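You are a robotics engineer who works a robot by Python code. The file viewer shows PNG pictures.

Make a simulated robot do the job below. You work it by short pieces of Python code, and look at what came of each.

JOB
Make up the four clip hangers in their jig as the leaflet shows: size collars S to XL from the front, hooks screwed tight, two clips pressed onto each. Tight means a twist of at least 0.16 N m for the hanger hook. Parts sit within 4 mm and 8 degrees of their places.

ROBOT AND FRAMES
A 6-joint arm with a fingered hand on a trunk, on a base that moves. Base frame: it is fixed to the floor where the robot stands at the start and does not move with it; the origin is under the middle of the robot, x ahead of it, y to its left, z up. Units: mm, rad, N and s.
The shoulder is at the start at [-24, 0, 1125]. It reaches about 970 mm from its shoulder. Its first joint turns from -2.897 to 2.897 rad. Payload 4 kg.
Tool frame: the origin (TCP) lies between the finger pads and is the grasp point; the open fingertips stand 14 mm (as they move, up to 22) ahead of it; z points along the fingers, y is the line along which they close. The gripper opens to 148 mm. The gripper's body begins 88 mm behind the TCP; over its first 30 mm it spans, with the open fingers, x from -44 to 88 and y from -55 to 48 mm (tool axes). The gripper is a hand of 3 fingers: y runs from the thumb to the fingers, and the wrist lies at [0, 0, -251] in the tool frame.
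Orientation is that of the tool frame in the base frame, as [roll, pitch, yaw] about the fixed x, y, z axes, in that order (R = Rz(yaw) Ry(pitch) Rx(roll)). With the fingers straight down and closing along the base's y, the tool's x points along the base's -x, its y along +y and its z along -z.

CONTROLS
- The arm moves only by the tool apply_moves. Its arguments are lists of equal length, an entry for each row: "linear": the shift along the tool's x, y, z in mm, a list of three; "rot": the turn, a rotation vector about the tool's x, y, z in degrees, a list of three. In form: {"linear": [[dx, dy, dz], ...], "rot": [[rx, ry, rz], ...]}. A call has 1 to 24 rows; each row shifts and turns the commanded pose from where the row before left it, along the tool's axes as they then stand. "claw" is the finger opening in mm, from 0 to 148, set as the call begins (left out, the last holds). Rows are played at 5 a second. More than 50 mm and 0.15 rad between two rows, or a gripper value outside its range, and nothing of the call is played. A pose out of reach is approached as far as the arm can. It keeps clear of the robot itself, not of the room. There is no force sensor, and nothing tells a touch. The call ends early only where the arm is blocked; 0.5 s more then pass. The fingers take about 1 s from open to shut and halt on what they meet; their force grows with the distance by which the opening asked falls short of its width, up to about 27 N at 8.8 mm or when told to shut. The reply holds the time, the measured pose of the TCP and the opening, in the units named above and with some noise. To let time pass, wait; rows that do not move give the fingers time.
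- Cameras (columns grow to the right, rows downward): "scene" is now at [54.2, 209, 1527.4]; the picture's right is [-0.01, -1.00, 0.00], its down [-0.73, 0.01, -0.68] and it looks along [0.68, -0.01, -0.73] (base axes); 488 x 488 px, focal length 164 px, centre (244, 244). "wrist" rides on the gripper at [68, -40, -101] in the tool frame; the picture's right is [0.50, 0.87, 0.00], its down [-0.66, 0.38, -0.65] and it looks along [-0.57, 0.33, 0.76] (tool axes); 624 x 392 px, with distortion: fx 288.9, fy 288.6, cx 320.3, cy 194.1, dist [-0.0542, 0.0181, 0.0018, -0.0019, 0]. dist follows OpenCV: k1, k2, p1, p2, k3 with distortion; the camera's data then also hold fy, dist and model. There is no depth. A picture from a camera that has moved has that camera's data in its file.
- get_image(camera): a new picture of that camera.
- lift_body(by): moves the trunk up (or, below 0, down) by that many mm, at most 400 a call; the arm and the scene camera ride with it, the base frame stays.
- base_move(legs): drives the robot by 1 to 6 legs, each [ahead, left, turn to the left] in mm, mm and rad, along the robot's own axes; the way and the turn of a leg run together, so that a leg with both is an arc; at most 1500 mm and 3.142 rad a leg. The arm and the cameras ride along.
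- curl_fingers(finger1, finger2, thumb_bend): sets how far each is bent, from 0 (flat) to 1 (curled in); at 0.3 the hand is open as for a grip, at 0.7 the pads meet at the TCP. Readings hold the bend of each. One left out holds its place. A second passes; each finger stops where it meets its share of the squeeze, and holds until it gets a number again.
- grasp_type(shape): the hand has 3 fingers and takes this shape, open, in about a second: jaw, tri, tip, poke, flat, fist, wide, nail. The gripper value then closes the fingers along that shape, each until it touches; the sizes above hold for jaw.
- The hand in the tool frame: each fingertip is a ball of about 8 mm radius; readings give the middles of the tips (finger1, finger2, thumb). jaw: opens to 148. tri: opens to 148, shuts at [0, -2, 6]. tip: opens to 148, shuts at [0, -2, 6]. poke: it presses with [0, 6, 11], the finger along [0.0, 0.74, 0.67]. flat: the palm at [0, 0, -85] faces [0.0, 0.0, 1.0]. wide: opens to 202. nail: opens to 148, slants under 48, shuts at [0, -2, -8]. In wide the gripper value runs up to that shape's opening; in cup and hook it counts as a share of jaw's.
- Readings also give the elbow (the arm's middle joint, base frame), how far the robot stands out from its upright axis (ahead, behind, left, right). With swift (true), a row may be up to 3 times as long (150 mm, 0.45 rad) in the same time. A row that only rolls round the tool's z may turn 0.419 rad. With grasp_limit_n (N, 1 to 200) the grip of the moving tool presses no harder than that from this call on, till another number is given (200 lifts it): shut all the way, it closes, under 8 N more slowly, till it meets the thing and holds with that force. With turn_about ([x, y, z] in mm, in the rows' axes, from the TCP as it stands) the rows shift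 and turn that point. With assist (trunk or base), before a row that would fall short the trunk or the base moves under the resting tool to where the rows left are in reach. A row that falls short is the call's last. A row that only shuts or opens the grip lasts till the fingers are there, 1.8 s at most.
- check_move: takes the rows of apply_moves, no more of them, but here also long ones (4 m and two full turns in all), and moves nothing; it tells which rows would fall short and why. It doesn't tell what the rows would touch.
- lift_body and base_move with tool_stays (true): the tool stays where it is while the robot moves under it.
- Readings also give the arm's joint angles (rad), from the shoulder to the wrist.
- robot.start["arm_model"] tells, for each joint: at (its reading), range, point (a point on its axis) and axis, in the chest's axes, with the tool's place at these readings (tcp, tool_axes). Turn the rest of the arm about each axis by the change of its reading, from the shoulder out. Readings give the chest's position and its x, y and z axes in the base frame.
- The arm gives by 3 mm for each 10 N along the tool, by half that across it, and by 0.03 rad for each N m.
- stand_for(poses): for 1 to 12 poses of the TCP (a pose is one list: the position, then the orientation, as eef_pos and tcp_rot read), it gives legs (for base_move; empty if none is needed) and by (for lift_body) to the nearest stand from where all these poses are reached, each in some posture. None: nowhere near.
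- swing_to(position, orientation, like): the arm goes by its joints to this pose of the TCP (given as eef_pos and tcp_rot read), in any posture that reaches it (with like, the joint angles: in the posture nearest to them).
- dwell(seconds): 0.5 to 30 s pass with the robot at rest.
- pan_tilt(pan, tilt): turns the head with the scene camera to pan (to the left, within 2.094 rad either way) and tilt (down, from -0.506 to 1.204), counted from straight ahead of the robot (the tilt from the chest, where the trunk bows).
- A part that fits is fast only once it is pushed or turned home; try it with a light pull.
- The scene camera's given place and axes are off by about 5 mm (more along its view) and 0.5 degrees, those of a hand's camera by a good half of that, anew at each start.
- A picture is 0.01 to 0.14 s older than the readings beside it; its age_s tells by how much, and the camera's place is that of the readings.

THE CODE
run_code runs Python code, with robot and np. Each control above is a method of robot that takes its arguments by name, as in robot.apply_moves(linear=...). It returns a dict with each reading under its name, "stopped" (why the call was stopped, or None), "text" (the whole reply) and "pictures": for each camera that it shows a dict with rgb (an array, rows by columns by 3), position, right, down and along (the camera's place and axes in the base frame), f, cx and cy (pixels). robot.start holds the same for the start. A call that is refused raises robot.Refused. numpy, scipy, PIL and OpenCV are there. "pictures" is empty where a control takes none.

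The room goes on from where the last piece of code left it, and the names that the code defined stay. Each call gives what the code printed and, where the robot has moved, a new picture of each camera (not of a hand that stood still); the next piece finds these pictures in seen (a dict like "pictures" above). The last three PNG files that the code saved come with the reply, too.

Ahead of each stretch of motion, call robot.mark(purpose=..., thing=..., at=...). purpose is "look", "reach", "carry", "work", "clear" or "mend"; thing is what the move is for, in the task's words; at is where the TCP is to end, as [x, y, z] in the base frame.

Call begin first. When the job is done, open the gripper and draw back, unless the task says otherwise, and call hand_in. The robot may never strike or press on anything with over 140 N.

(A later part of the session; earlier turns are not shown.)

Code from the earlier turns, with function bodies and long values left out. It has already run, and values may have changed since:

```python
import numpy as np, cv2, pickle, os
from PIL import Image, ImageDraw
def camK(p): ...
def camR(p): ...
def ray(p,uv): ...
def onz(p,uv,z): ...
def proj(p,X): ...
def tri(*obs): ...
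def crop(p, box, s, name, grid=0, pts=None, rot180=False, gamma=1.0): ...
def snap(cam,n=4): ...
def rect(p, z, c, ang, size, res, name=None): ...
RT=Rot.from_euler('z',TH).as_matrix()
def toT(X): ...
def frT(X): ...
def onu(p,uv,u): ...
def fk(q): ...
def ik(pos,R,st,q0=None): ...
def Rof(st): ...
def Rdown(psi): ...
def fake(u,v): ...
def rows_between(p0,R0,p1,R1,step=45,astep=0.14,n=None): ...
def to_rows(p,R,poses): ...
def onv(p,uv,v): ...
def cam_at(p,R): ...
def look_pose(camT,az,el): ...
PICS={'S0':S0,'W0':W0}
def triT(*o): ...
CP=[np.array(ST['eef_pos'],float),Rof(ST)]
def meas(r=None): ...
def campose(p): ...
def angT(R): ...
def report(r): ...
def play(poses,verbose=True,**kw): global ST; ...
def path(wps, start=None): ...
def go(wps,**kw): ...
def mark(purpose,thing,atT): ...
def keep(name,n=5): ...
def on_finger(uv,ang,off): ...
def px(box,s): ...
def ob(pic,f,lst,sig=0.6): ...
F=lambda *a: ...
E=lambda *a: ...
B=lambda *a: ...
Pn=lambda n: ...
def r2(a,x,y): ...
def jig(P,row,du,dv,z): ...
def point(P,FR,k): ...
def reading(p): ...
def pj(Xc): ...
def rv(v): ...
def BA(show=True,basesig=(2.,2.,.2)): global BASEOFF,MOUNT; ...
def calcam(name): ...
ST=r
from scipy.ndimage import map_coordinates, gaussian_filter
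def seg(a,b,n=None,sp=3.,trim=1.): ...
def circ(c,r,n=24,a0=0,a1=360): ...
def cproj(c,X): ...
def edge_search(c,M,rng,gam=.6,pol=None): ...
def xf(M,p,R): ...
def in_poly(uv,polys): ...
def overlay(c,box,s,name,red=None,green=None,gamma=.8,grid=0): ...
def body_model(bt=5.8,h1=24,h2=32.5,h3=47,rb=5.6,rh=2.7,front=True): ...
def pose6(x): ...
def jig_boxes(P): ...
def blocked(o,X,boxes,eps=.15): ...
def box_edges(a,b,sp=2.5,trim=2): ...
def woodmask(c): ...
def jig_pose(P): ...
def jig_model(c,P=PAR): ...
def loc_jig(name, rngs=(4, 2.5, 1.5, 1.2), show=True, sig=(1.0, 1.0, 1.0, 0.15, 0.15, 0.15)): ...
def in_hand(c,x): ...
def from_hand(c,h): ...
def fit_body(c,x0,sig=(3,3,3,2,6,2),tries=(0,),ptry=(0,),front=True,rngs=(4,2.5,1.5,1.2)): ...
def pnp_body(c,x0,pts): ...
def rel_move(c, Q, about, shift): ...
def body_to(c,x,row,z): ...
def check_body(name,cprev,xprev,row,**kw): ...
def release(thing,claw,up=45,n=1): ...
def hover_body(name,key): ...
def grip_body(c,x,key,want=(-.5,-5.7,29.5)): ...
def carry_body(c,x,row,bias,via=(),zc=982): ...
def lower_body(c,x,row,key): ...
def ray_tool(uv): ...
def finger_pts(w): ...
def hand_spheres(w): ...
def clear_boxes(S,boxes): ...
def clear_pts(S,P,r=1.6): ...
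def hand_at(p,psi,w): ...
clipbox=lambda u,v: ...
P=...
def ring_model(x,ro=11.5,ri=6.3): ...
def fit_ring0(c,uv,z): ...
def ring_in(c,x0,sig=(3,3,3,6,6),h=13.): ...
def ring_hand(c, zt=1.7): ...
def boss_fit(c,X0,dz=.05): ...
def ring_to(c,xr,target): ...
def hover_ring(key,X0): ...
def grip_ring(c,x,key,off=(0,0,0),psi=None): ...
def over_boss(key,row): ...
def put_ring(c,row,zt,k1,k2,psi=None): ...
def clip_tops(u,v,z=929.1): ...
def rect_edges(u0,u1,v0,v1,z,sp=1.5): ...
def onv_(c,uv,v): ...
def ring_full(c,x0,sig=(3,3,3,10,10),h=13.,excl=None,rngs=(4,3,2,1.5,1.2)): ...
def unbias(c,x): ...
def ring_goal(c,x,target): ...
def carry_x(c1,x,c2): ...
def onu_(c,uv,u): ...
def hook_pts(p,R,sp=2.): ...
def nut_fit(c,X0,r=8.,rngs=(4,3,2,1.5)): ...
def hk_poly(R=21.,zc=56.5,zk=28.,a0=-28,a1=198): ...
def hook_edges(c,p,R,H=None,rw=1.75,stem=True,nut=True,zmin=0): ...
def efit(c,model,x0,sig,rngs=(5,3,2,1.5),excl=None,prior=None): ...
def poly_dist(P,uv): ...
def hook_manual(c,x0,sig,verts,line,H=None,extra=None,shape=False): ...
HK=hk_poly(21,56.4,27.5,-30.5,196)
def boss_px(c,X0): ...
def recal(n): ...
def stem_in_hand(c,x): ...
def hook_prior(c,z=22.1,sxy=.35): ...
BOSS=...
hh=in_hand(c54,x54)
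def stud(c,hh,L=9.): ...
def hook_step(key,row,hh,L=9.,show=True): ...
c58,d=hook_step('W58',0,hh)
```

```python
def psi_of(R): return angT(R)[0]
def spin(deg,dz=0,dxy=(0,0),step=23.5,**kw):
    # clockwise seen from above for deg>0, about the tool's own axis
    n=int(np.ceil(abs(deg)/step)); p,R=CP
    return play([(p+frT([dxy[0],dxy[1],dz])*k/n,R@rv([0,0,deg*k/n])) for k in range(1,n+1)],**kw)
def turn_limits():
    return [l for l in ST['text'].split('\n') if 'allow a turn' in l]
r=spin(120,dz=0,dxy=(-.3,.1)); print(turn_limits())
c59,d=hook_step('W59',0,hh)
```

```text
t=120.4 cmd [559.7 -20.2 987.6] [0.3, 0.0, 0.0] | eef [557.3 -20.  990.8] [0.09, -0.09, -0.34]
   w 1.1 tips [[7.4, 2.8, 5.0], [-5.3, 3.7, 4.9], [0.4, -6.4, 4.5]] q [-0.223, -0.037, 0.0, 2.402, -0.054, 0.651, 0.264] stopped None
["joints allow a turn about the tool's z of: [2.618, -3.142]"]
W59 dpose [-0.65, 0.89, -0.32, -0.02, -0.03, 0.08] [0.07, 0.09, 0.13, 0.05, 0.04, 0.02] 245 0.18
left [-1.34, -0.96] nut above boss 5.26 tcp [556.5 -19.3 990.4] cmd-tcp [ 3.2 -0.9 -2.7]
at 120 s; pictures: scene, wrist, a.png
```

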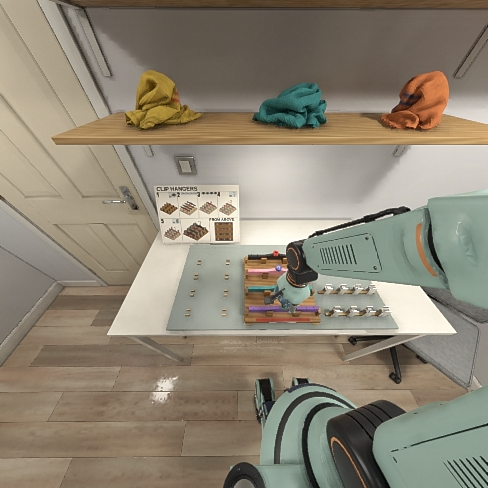

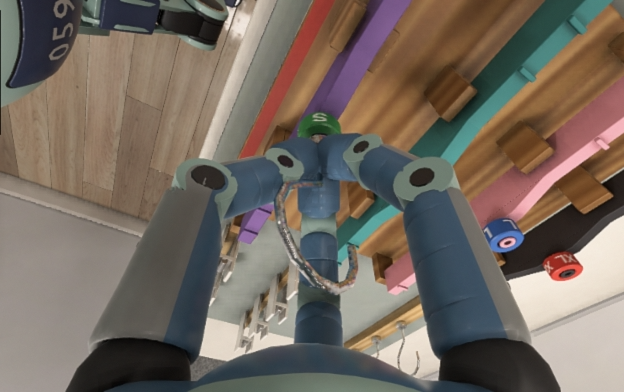

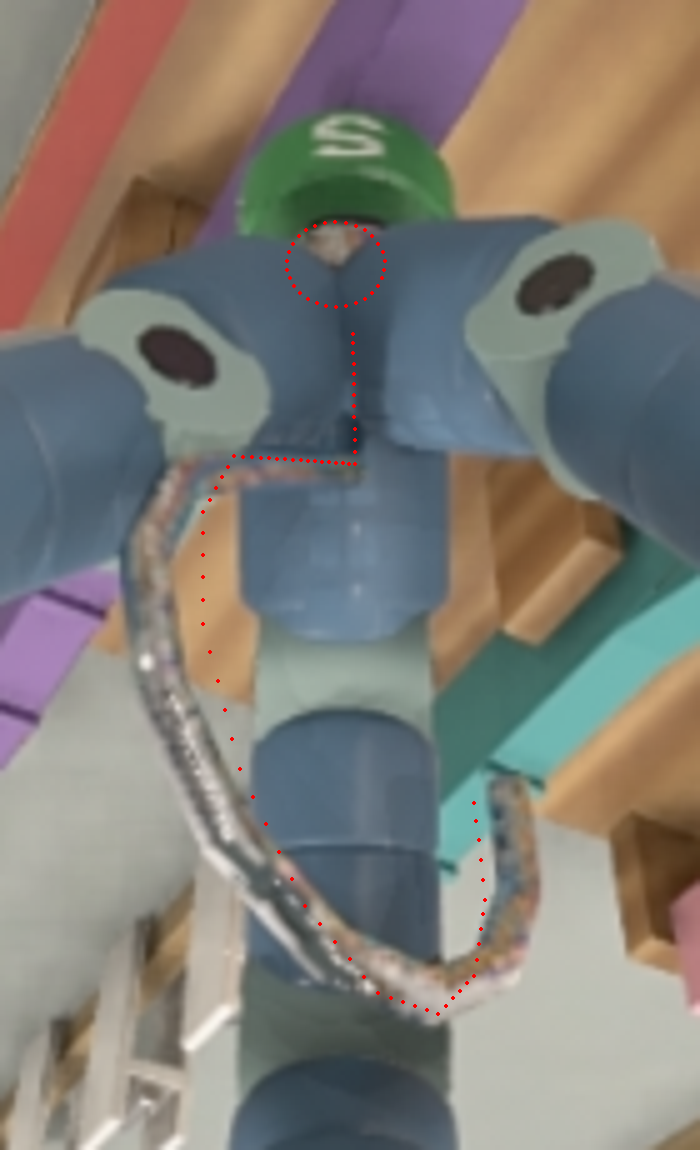

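```python
def hook_score(c,p,R):
    if 'GM' not in c:
        G=gaussian_filter(255*(np.asarray(c['rgb'],float)/255)**.6,(.7,.7,0)); c['GM']=[np.gradient(G[...,k]) for k in range(3)]
    M=hook_edges(c,p,R,stem=False,nut=False,rw=1.65,zmin=33); uv=cproj(c,M[:,:3]); t=cproj(c,M[:,:3]+.1*M[:,3:])-uv; t/=np.linalg.norm(t,axis=1)[:,None]
    s=0
    for gy,gx in c['GM']:
        a=map_coordinates(gx,[uv[:,1],uv[:,0]],order=1); b=map_coordinates(gy,[uv[:,1],uv[:,0]],order=1)
        s=s+(a*t[:,1]-b*t[:,0])**2-(a*t[:,0]+b*t[:,1])**2
    return np.mean(np.minimum(np.sqrt(np.maximum(s,0)),12))
from scipy.optimize import minimize
def hook_yaw(c,row,z0,yaws=None,name='a.png',box=(230,100,410,330),s=4.5):
    yaws=np.arange(-180,180,3) if yaws is None else yaws
    b=BOSS[row]; cand=sorted([(hook_score(c,np.r_[b[0]+du,b[1]+dv,z0],rv([0,0,y])),y,du,dv) for y in yaws for du,dv in [(0,0),(1,0),(-1,0),(0,1),(0,-1)]],reverse=True)[:4]
    best=None
    for sc,y,du,dv in cand:
        f=lambda x:-hook_score(c,np.r_[b[0]+x[1],b[1]+x[2],z0+x[3]],rv([0,0,x[0]]))+.08*(x[1]**2+x[2]**2)+.08*x[3]**2
        x0=np.array([y,du,dv,0.]); r=minimize(f,x0,method='Nelder-Mead',options=dict(initial_simplex=np.vstack([x0,x0+np.diag([2,.5,.5,.5])]),xatol=.05,fatol=.005))
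        if best is None or r.fun<best.fun: best=r
    x=best.x; p=np.r_[b[0]+x[1],b[1]+x[2],z0+x[3]]
    print('hook yaw',round(x[0],1),'dxy',np.round(x[1:3],1),'z',round(p[2]-963,2),'score',round(-best.fun,2),'psi',psi_of(RT@c['tR']))
    if name: overlay(c,box,s,name,cproj(c,hook_pts(p,rv([0,0,x[0]]),sp=2)))
    return x[0],p
y,p=hook_yaw(c59,0,968.3,np.arange(-140,-80,3),name=None)
r=spin(148,dz=-.3,dxy=(-.5,0),grasp_limit_n=25); print(turn_limits())
c60,d=hook_step('W60',0,hh,show=False)
y,p=hook_yaw(c60,0,c60['tp'][2]-22.1)
```

```text
hook yaw -111.9 dxy [1.4 1.1] z 4.8 score 9.32 psi 0.17
t=122.1 cmd [559.2 -20.2 987.3] [-147.7, 0.0, 0.0] | eef [557.1 -20.2 991.2] [-147.51, -0.24, -0.22]
   w 2.3 tips [[5.9, 3.6, 5.0], [-6.0, 3.6, 4.9], [0.1, -5.5, 4.0]] q [-0.223, -0.035, 0.0, 2.402, -0.054, 0.649, 2.841] stopped None
["joints allow a turn about the tool's z of: [0.175, -5.76]"]
W60 dpose [-0.95, 0.54, 0.48, 0.11, 0.17, -0.01] [0.12, 0.14, 0.17, 0.1, 0.08, 0.03] 189 0.29
left [-1.07, 1.0] nut above boss 5.54 tcp [556.2 -18.8 990.6] cmd-tcp [ 3.  -1.4 -3.3]
hook yaw 102.4 dxy [-0. -1.] z 5.97 score 9.0 psi -147.56
at 122 s; pictures: scene, wrist, a.png
```

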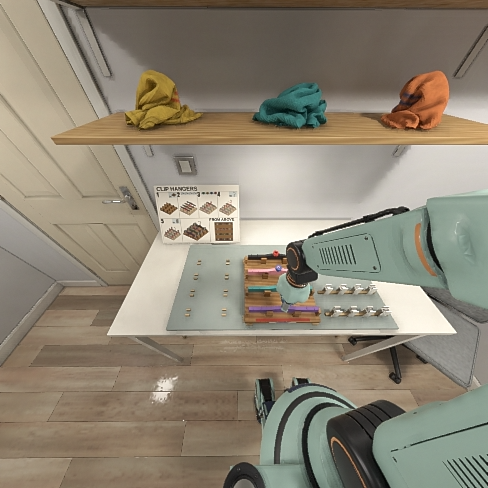

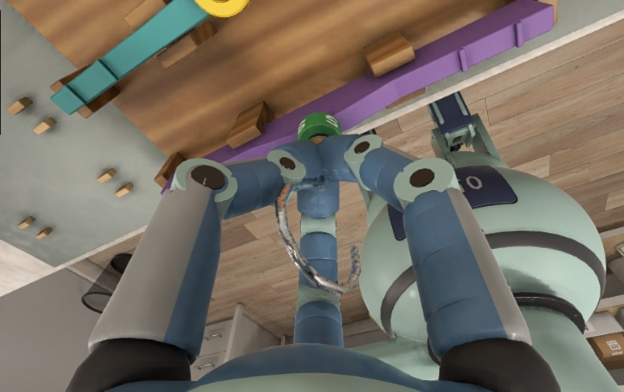

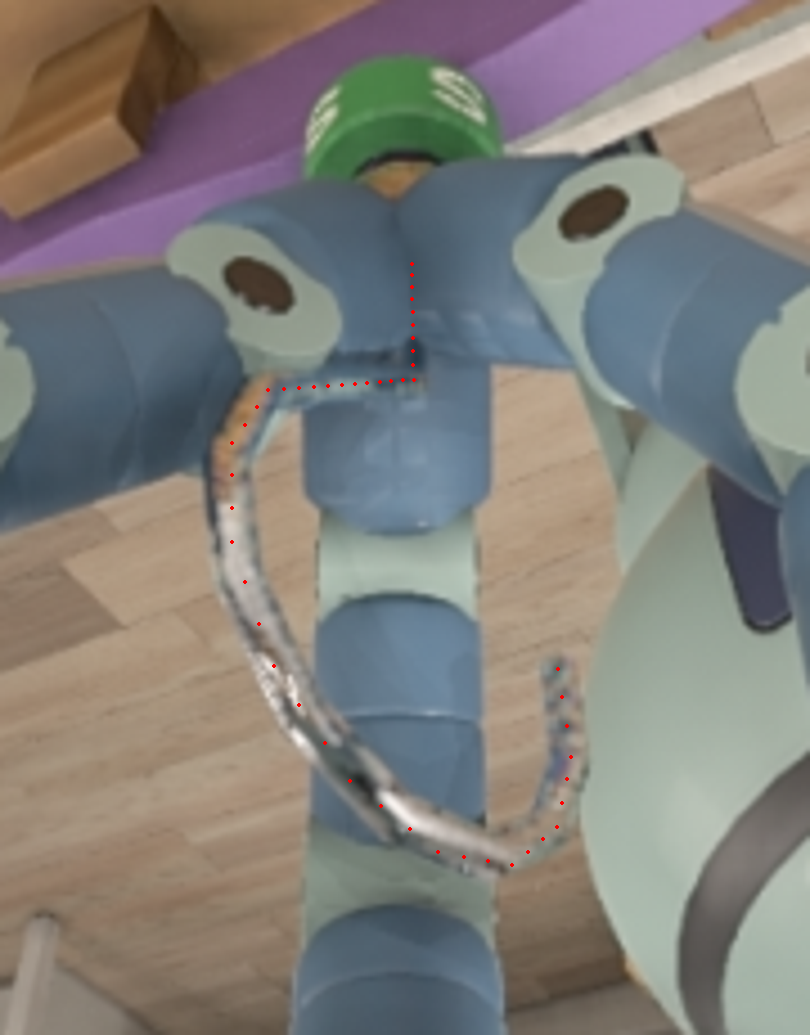

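```python
p=toT(CP[0])
go([(p+[0,0,5.5],None,2)])
c61,d=hook_step('W61',0,hh,show=False)
y,p_=hook_yaw(c61,0,c61['tp'][2]-22.1,np.arange(90,115,3),name=None)
A=np.asarray(c60['rgb']);B_=np.asarray(c61['rgb'])
Image.fromarray(np.vstack([A[0:190,180:580],B_[0:190,180:580]]).astype(np.uint8)).resize((1600,1520),Image.BICUBIC).save('a.png')
```

```text
t=123.2 cmd [559.2 -20.2 992.8] [-147.7, 0.0, 0.0] | eef [557.2 -19.8 994.2] [-147.97, 0.01, -0.19]
   w 0.1 tips [[7.2, 5.0, 5.9], [-8.8, 0.2, 7.6], [0.3, -3.8, 6.5]] q [-0.223, -0.045, 0.0, 2.4, -0.054, 0.661, 2.848] stopped None
W61 dpose [0.14, 0.97, 0.77, 0.02, 0.16, 0.04] [0.13, 0.15, 0.17, 0.1, 0.09, 0.04] 173 0.28
left [-2.36, 1.45] nut above boss 10.15 tcp [557.4 -19.1 995.2] cmd-tcp [ 1.8 -1.1 -2.4]
hook yaw 98.8 dxy [-0.2 -1.1] z 10.61 score 5.45 psi -148.0
at 123 s; pictures: scene, wrist, a.png
```

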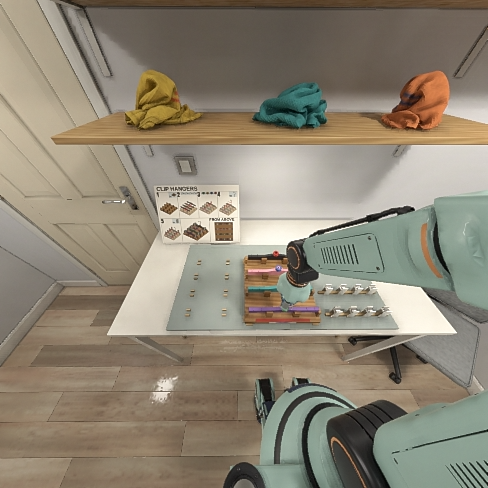

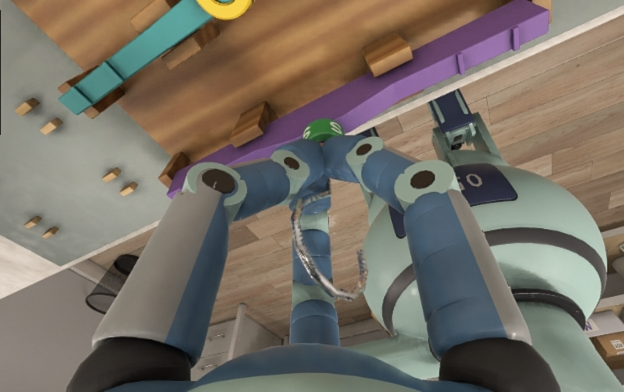

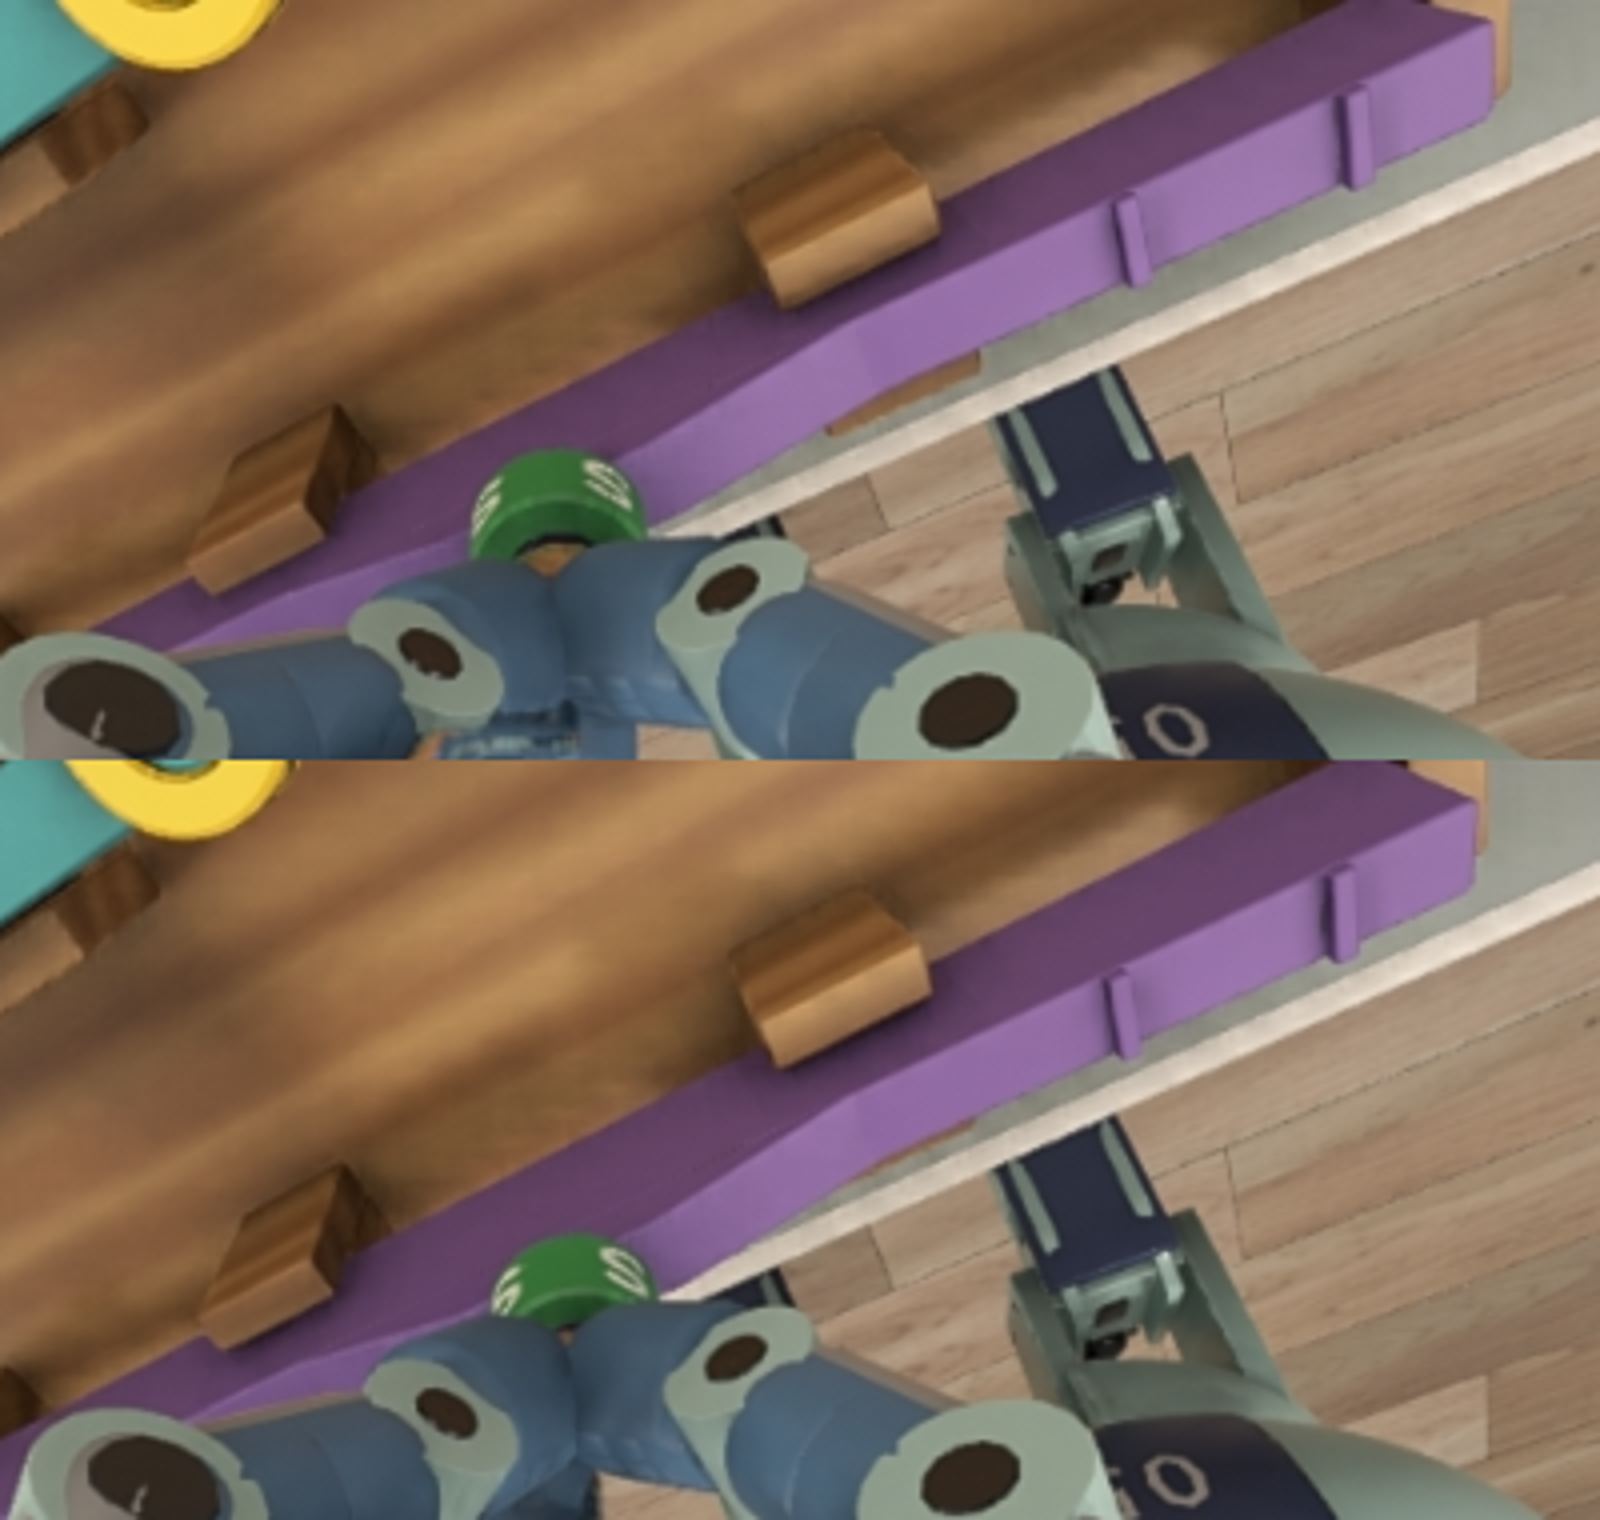

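```python
import inspect
c=calcam('W61')
crop(c,(0,0,624,392),2,'a.png',gamma=.8)
c0=calcam('W60')
crop(c0,(0,0,624,392),2,'b.png',gamma=.8)
s=snap('scene',4)
crop(s,(150,120,400,370),4,'c.png',gamma=.9)
print(HK)
print(PICS['W60']['st'])
```

```text
[[  0.    0.    7.5]
 [  0.    0.   27.5]
 [  0.  -18.1  45.7]
 [  0.  -20.9  54.4]
 [  0.  -19.8  63.5]
 [  0.  -14.8  71.2]
 [  0.   -7.1  76.2]
 [  0.    2.   77.3]
 [  0.   10.7  74.5]
 [  0.   17.3  68.2]
 [  0.   20.7  59.7]
 [  0.   20.2  50.6]]
{'stopped': None, 'text': "clock: 122.1\neef_pos: [538.7, 143.6, 991.2]\ntcp_rot: [3.136, -0.001, -0.707]\ngrip_width: 2.3\nshape: jaw\nbend: [0.71, 0.71, 0.71]\nfingertips: [[5.9, 3.6, 5.0], [-6.0, 3.6, 4.9], [0.1, -5.5, 4.0]]\njoint angles: [-0.223, -0.035, 0.0, 2.402, -0.054, 0.649, 2.841]\nelbow: [335.0, 20.1, 1496.3]\njoints allow a turn about the tool's z of: [0.175, -5.76]\ntrunk travel left (down, up): [-275.0, 42.0]\nrobot x, y, heading: [285.7, 1.0, 0.295]\nstands out: [378.0, 278.0, 335.0, 260.0]\nchest position: [239.2, -14.2, 1130.2]\nchest axes: [[0.9478, 0.2902, -0.132], [-0.2927, 0.9562, 0.0001], [0.1263, 0.0385, 0.9912]]\nhead pan, tilt: [-0.012, 0.822]", 'clock': 122.1, 'eef_pos': [538.7, 143.6, 991.2], 'tcp_rot': [3.136, -0.001, -0.707], 'grip_width': 2.3, 'shape': 'jaw', 'bend': [0.71, 0.71, 0.71], 'fingertips': [[5.9, 3.6, 5.0], [-6.0, 3.6, 4.9], [0.1, -5.5, 4.0]], 'joint angles': [-0.223, -0.035, 0.0, 2.402, -0.054, 0.649, 2.841], 'elbow': [335.0, 20.1, 1496.3], "joints allow a turn about the tool's z of": [0.175, -5.76], 'trunk travel left (down, up)': [-275.0, 42.0], 'robot x, y, heading': [285.7, 1.0, 0.295], 'stands out': [378.0, 278.0, 335.0, 260.0], 'chest position': [239.2, -14.2, 1130.2], 'chest axes': [[0.9478, 0.2902, -0.132], [-0.2927, 0.9562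, 0.0001], [0.1263, 0.0385, 0.9912]], 'head pan, tilt': [-0.012, 0.822]}
at 123 s; pictures: a.png, b.png, c.png
```

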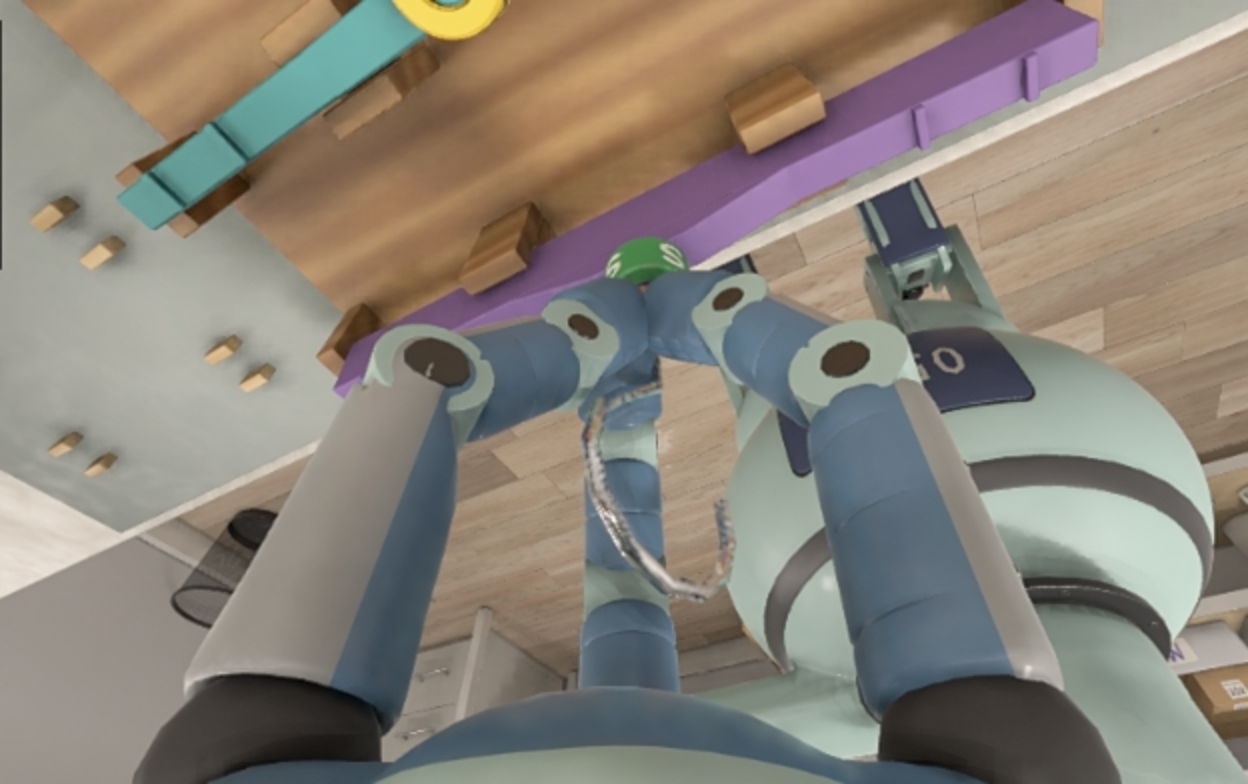

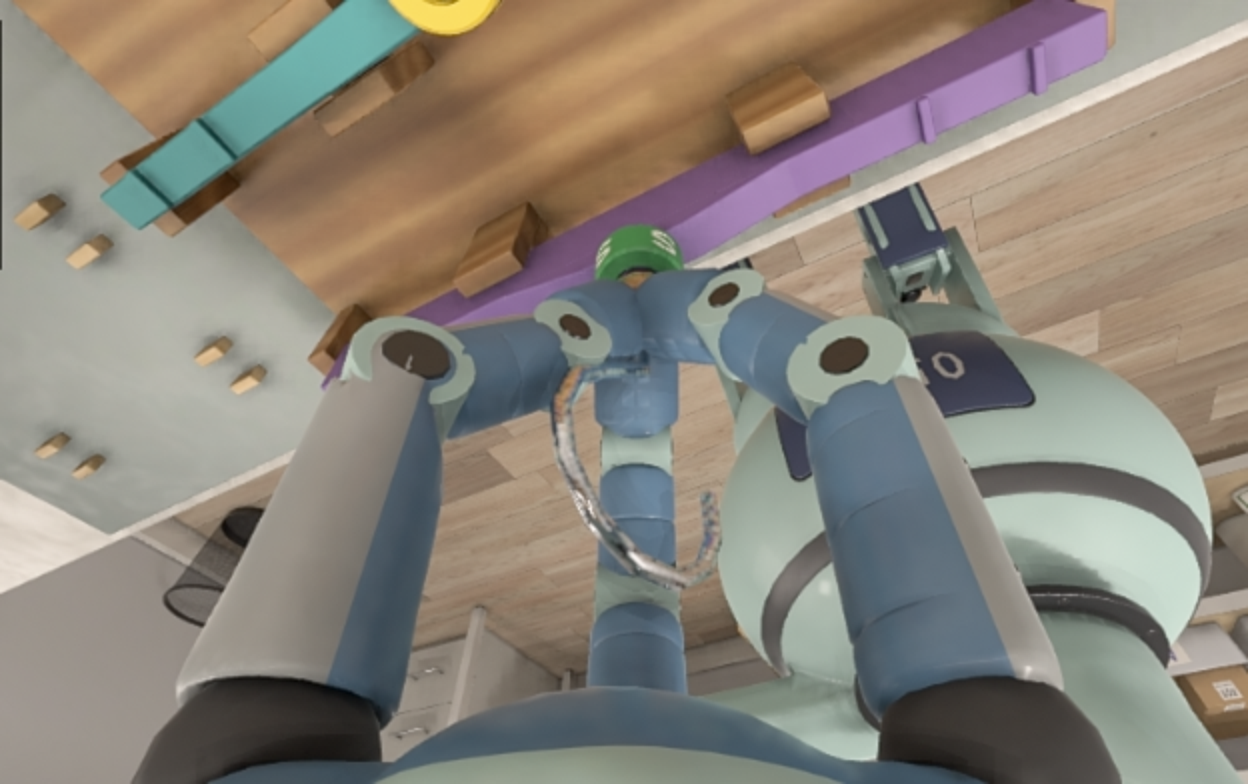

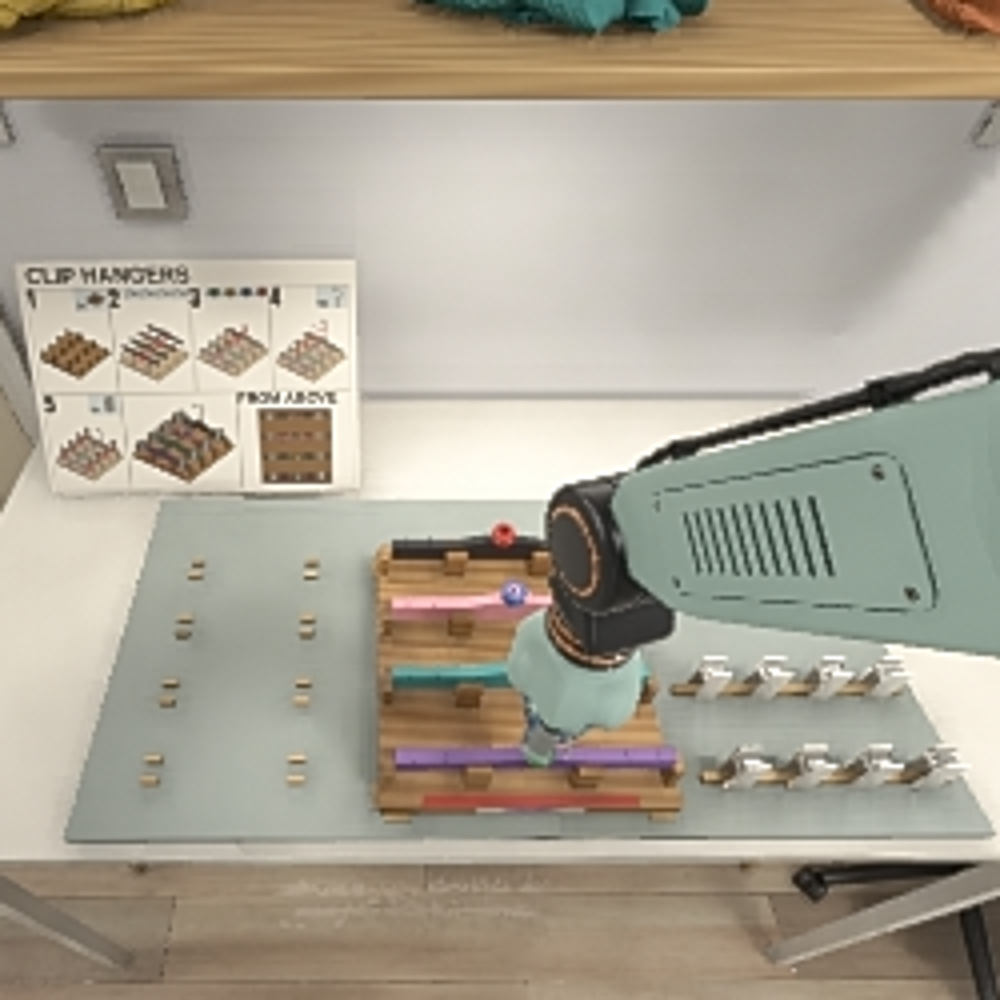

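```python
import time
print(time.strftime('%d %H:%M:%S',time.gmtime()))
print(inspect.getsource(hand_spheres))
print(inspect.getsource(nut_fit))
print(list(PICS.keys())[-25:])
for k in list(PICS.keys())[-25:]:
    c=calcam(k); print(k,np.round(c['tp'],1),round(psi_of(RT@c['tR']),1),PICS[k]['st']['grip_width'])
P=hook_pts(np.zeros(3),np.eye(3),1.)
rr=np.hypot(P[:,0],P[:,1]); 
for w in (3,15,22,26,30):
    H=hand_spheres(w)
    for nb in (10,13,22):
        hr=np.hypot(H[:,0],H[:,1])
        d=np.hypot(hr[:,None]-rr[None],H[:,2][:,None]-(nb-P[:,2])[None])-H[:,3][:,None]-1.7
        m=P[:,2]>28
        print(w,nb,round(d[:,m].min(),1),end=' | ')
    print()
```

```text
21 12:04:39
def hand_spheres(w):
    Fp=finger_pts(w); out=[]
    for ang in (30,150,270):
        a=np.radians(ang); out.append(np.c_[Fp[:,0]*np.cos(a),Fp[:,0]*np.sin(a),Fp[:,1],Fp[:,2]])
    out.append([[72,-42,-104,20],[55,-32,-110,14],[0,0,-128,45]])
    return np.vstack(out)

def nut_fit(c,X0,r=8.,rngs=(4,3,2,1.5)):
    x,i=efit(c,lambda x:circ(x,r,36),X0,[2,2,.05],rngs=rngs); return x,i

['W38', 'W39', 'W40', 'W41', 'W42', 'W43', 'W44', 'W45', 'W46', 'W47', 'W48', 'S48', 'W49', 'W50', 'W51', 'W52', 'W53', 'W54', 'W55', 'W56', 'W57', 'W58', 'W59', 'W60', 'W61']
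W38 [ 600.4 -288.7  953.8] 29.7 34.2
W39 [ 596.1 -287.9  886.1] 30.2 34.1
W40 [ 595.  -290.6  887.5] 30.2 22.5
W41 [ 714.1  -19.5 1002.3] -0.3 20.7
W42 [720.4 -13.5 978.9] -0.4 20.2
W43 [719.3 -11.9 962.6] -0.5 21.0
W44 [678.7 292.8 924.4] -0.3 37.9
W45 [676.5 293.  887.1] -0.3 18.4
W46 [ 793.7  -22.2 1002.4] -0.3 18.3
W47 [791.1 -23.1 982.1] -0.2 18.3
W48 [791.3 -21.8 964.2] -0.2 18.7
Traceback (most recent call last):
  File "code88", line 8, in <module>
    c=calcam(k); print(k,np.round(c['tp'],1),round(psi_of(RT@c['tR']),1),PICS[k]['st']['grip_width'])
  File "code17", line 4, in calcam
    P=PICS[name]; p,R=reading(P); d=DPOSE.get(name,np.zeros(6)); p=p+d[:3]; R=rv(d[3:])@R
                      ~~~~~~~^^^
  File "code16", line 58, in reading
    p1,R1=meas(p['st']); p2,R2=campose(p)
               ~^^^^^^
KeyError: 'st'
at 123 s; pictures: none, as the robot has not moved
```

```python
for k in list(PICS.keys())[-13:]:
    c=calcam(k); print(k,np.round(c['tp'],1),round(psi_of(RT@c['tR']),1),PICS[k]['st']['grip_width'],PICS[k]['st']['fingertips'])
P=hook_pts(np.zeros(3),np.eye(3),1.)
rr=np.hypot(P[:,0],P[:,1]); 
for w in (3,15,22,26,30):
    H=hand_spheres(w)
    for nb in (10,13,22):
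        hr=np.hypot(H[:,0],H[:,1])
        d=np.hypot(hr[:,None]-rr[None],H[:,2][:,None]-(nb-P[:,2])[None])-H[:,3][:,None]-1.7
        m=P[:,2]>28
        print(w,nb,round(d[:,m].min(),1),end=' | ')
    print()
crop(calcam('W51'),(220,60,420,260),5,'a.png',gamma=.8)
crop(calcam('W52'),(220,60,420,260),5,'b.png',gamma=.8)
crop(calcam('W53'),(220,60,420,260),5,'c.png',gamma=.8)
```

```text
W49 [ 858.9 -214.3  992.5] 119.6 45.1 [[25.7, 15.7, 5.9], [-26.3, 15.0, 6.0], [-0.1, -30.2, 6.0]]
W50 [ 855.9 -215.2  906.6] 120.0 45.1 [[25.7, 15.7, 5.9], [-26.3, 15.0, 6.0], [-0.1, -30.2, 6.0]]
W51 [ 854.8 -216.4  908.2] 120.0 13.3 [[13.3, 6.9, 6.3], [-13.3, 8.4, 6.4], [0.4, -15.4, 5.7]]
W52 [ 854.9 -216.5  908.1] 120.0 1.2 [[6.8, 3.8, 4.6], [-6.6, 3.8, 5.2], [0.2, -7.0, 5.3]]
W53 [ 854.6 -216.1  943.6] 120.0 1.0 [[6.8, 3.8, 4.6], [-6.6, 3.8, 5.2], [1.4, -7.0, 5.7]]
W54 [ 554.1  -20.7 1014.5] 120.0 2.0 [[7.4, 2.8, 5.0], [-5.6, 3.4, 5.7], [-0.2, -6.8, 4.9]]
W55 [557.8 -16.8 999.4] 120.0 2.0 [[7.4, 2.8, 5.0], [-5.6, 3.4, 5.7], [0.2, -6.4, 5.2]]
W56 [557.  -18.9 996.9] 120.0 2.0 [[7.4, 2.8, 5.0], [-5.6, 3.4, 5.7], [0.2, -6.4, 5.2]]
W57 [557.  -19.3 991.3] 120.1 2.0 [[7.4, 2.8, 5.0], [-6.4, 3.2, 4.2], [0.4, -6.4, 4.5]]
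W58 [557.2 -19.  990.9] 120.0 2.0 [[7.4, 2.8, 5.0], [-6.4, 3.2, 4.2], [0.4, -6.4, 4.5]]
W59 [556.5 -19.3 990.4] 0.2 1.1 [[7.4, 2.8, 5.0], [-5.3, 3.7, 4.9], [0.4, -6.4, 4.5]]
W60 [556.2 -18.8 990.6] -147.6 2.3 [[5.9, 3.6, 5.0], [-6.0, 3.6, 4.9], [0.1, -5.5, 4.0]]
W61 [557.4 -19.1 995.2] -148.0 0.1 [[7.2, 5.0, 5.9], [-8.8, 0.2, 7.6], [0.3, -3.8, 6.5]]
3 10 6.6 | 3 13 5.3 | 3 22 1.8 | 
15 10 8.4 | 15 13 7.3 | 15 22 3.8 | 
22 10 10.3 | 22 13 10.0 | 22 22 6.8 | 
26 10 11.4 | 26 13 11.7 | 26 22 8.6 | 
30 10 12.4 | 30 13 13.3 | 30 22 10.4 |
at 123 s; pictures: a.png, b.png, c.png
```

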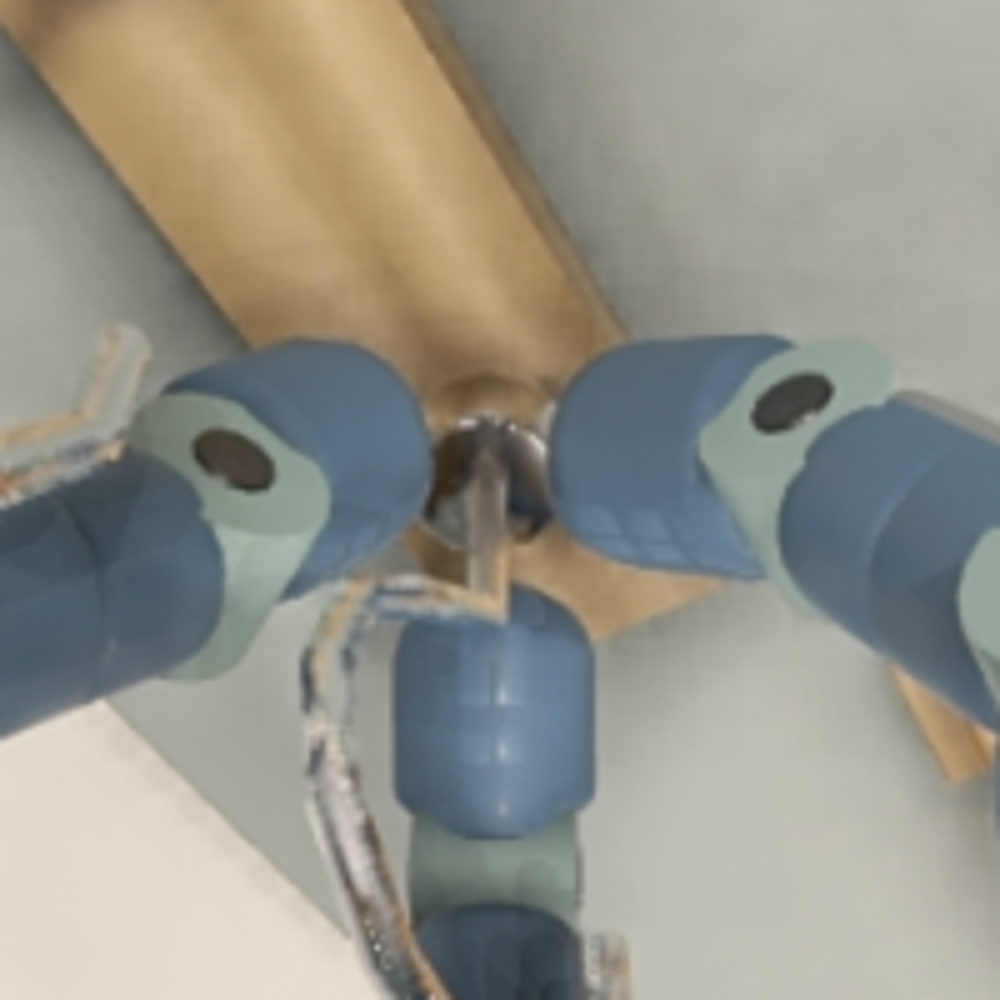

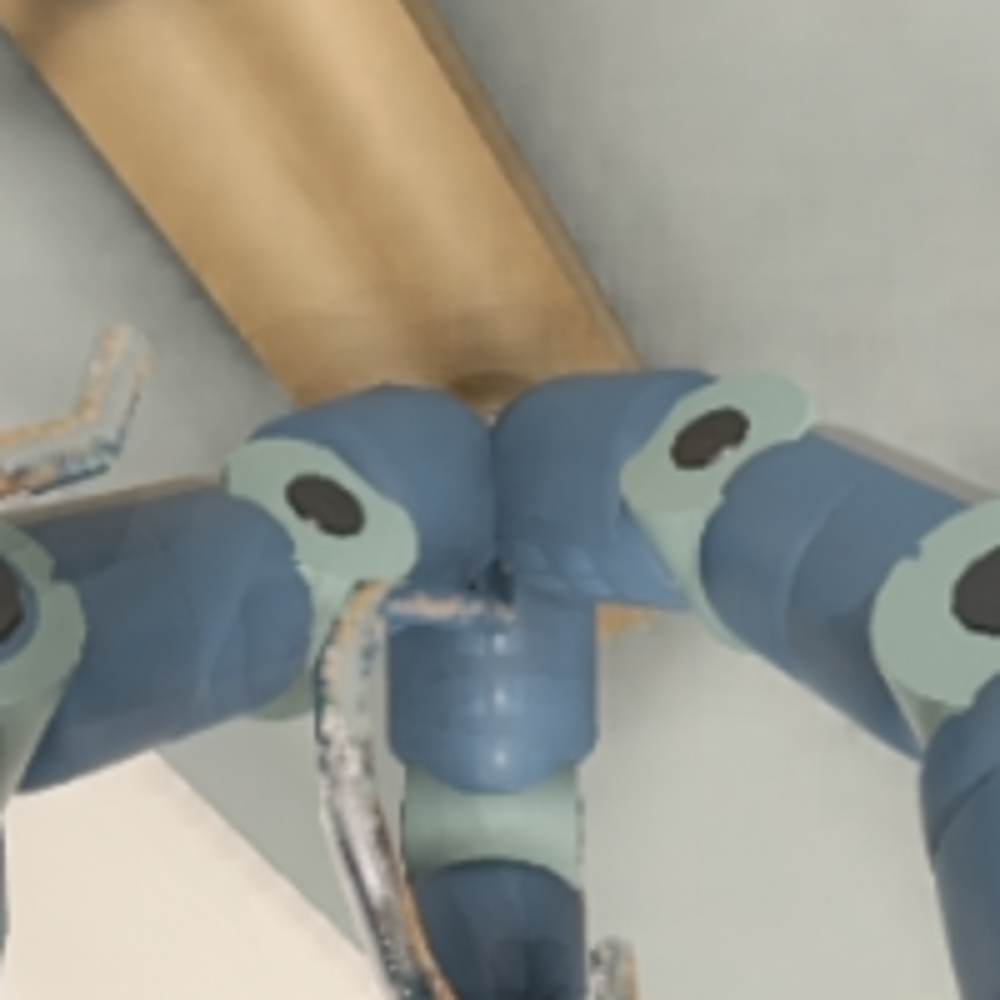

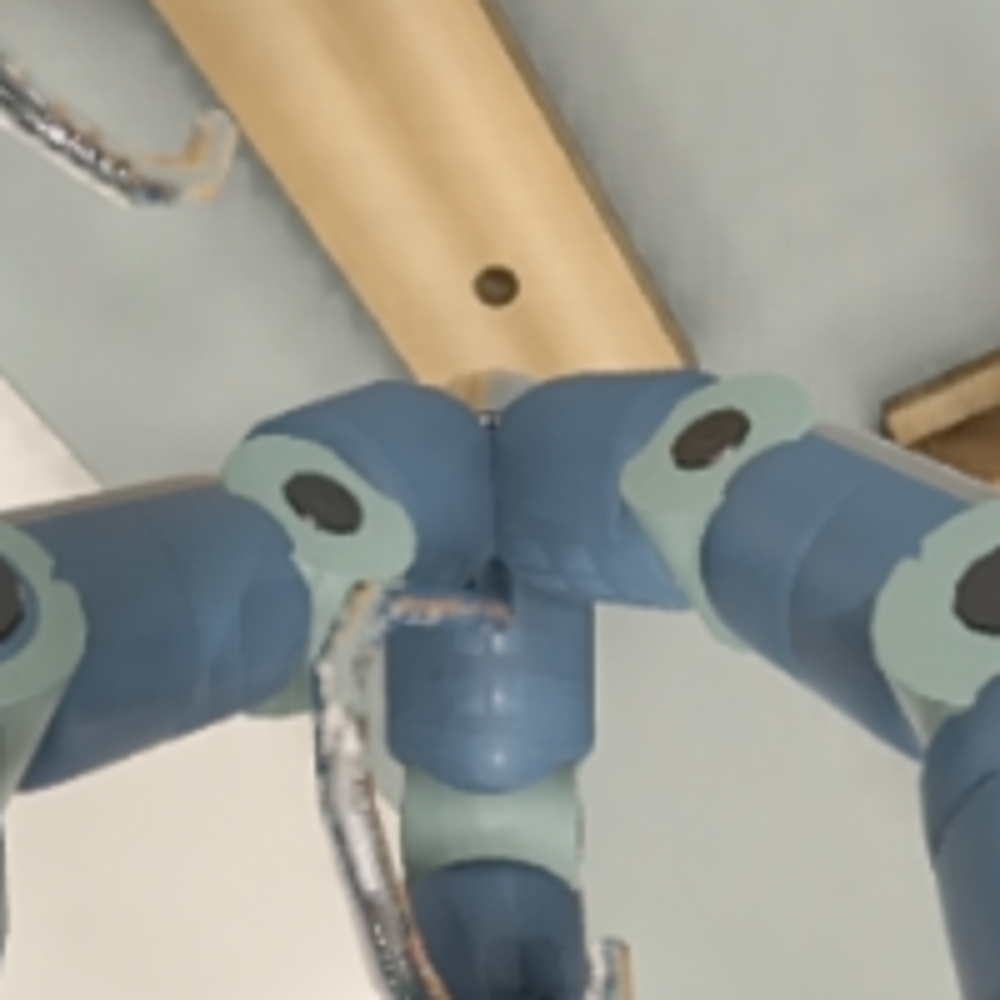

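```python
mark('work','hook of the S hanger: set down, unwind for the next turn',[555.4,-19.1,984])
go([([558.8,-20.3,989.3],CP[1],2.0)],grasp_limit_n=12,verbose=False)
go([(toT(CP[0]),CP[1],10,2)],claw=32,verbose=False)
spin(-329,dz=-5,dxy=(-0.4,0))
print(turn_limits())
keep('W62'); c=loc_jig('W62'); print(c['tp'],toT(CP[0]))
crop(c,(0,0,624,392),2,'a.png',gamma=.8)
crop(c,(250,80,390,220),7,'b.png',gamma=.8)
```

```text
t=128.5 cmd [558.4 -20.3 984.3] [-178.7, 0.0, 0.0] | eef [555.9 -18.7 984.1] [-178.85, -0.03, -0.06]
   w 31.3 tips [[20.1, 12.2, 6.3], [-20.6, 11.5, 5.5], [-0.1, -23.9, 5.5]] q [-0.218, -0.026, 0.0, 2.412, -0.047, 0.627, -2.908] stopped None
["joints allow a turn about the tool's z of: [5.934, 0.0]"]
W62 dpose [-0.69, 0.43, 0.18, 0.13, -0.34, 0.05] [0.09, 0.12, 0.18, 0.07, 0.07, 0.03] 169 0.23
[556.1 -19.4 984.4] [558.4 -20.3 984.3]
at 129 s; pictures: scene, wrist, a.png, b.png
```

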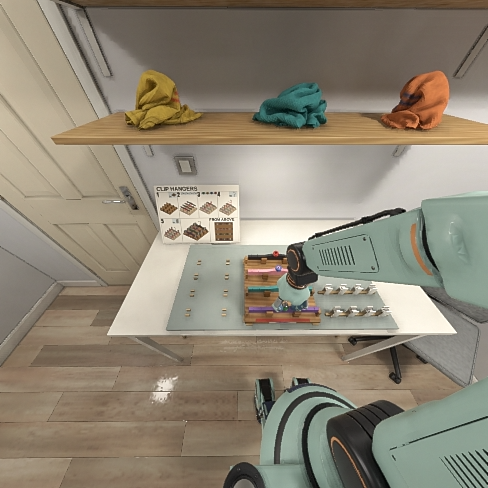

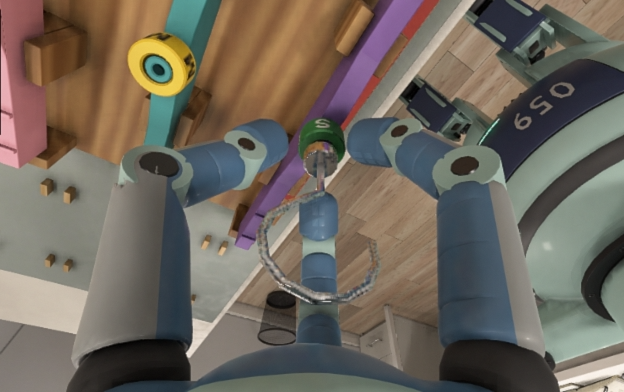

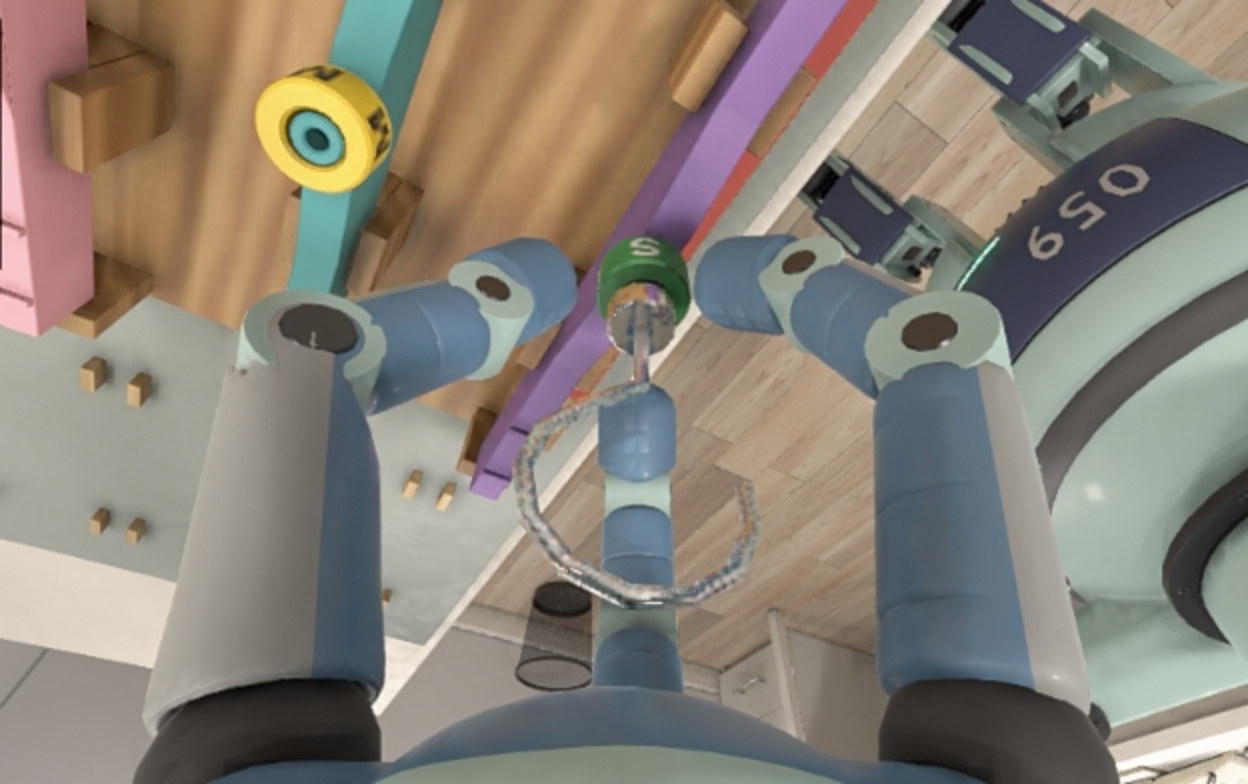

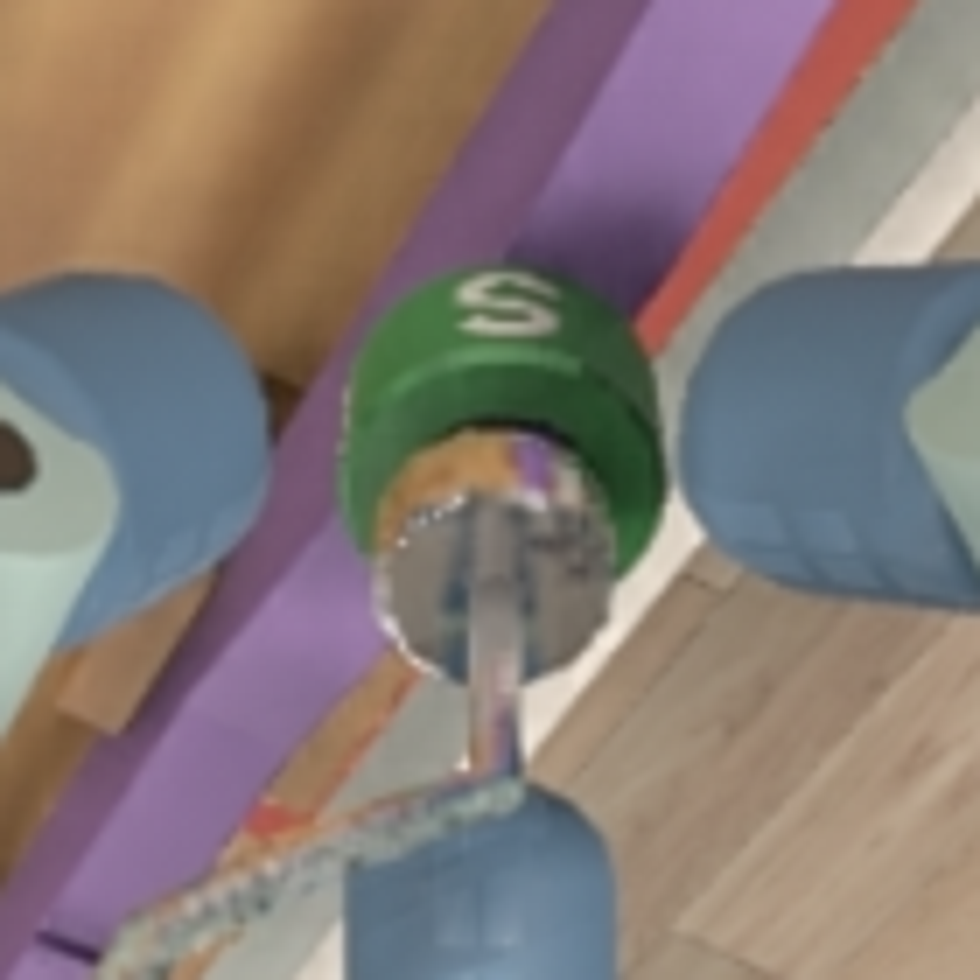

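```python
y,p=hook_yaw(c,0,968.5,name='a.png',box=(240,100,400,320),s=5)
b=BOSS[0]
overlay(c,(285,105,360,195),12,'b.png',cproj(c,circ([b[0]-1,b[1],962],12,60)[:,:3]),cproj(c,np.vstack([circ(p,8,40)[:,:3],circ(p+[0,0,7.5],8,40)[:,:3]])))
```

```text
hook yaw 107.5 dxy [-0.6  0. ] z 3.44 score 8.09 psi -178.84
at 129 s; pictures: a.png, b.png
```

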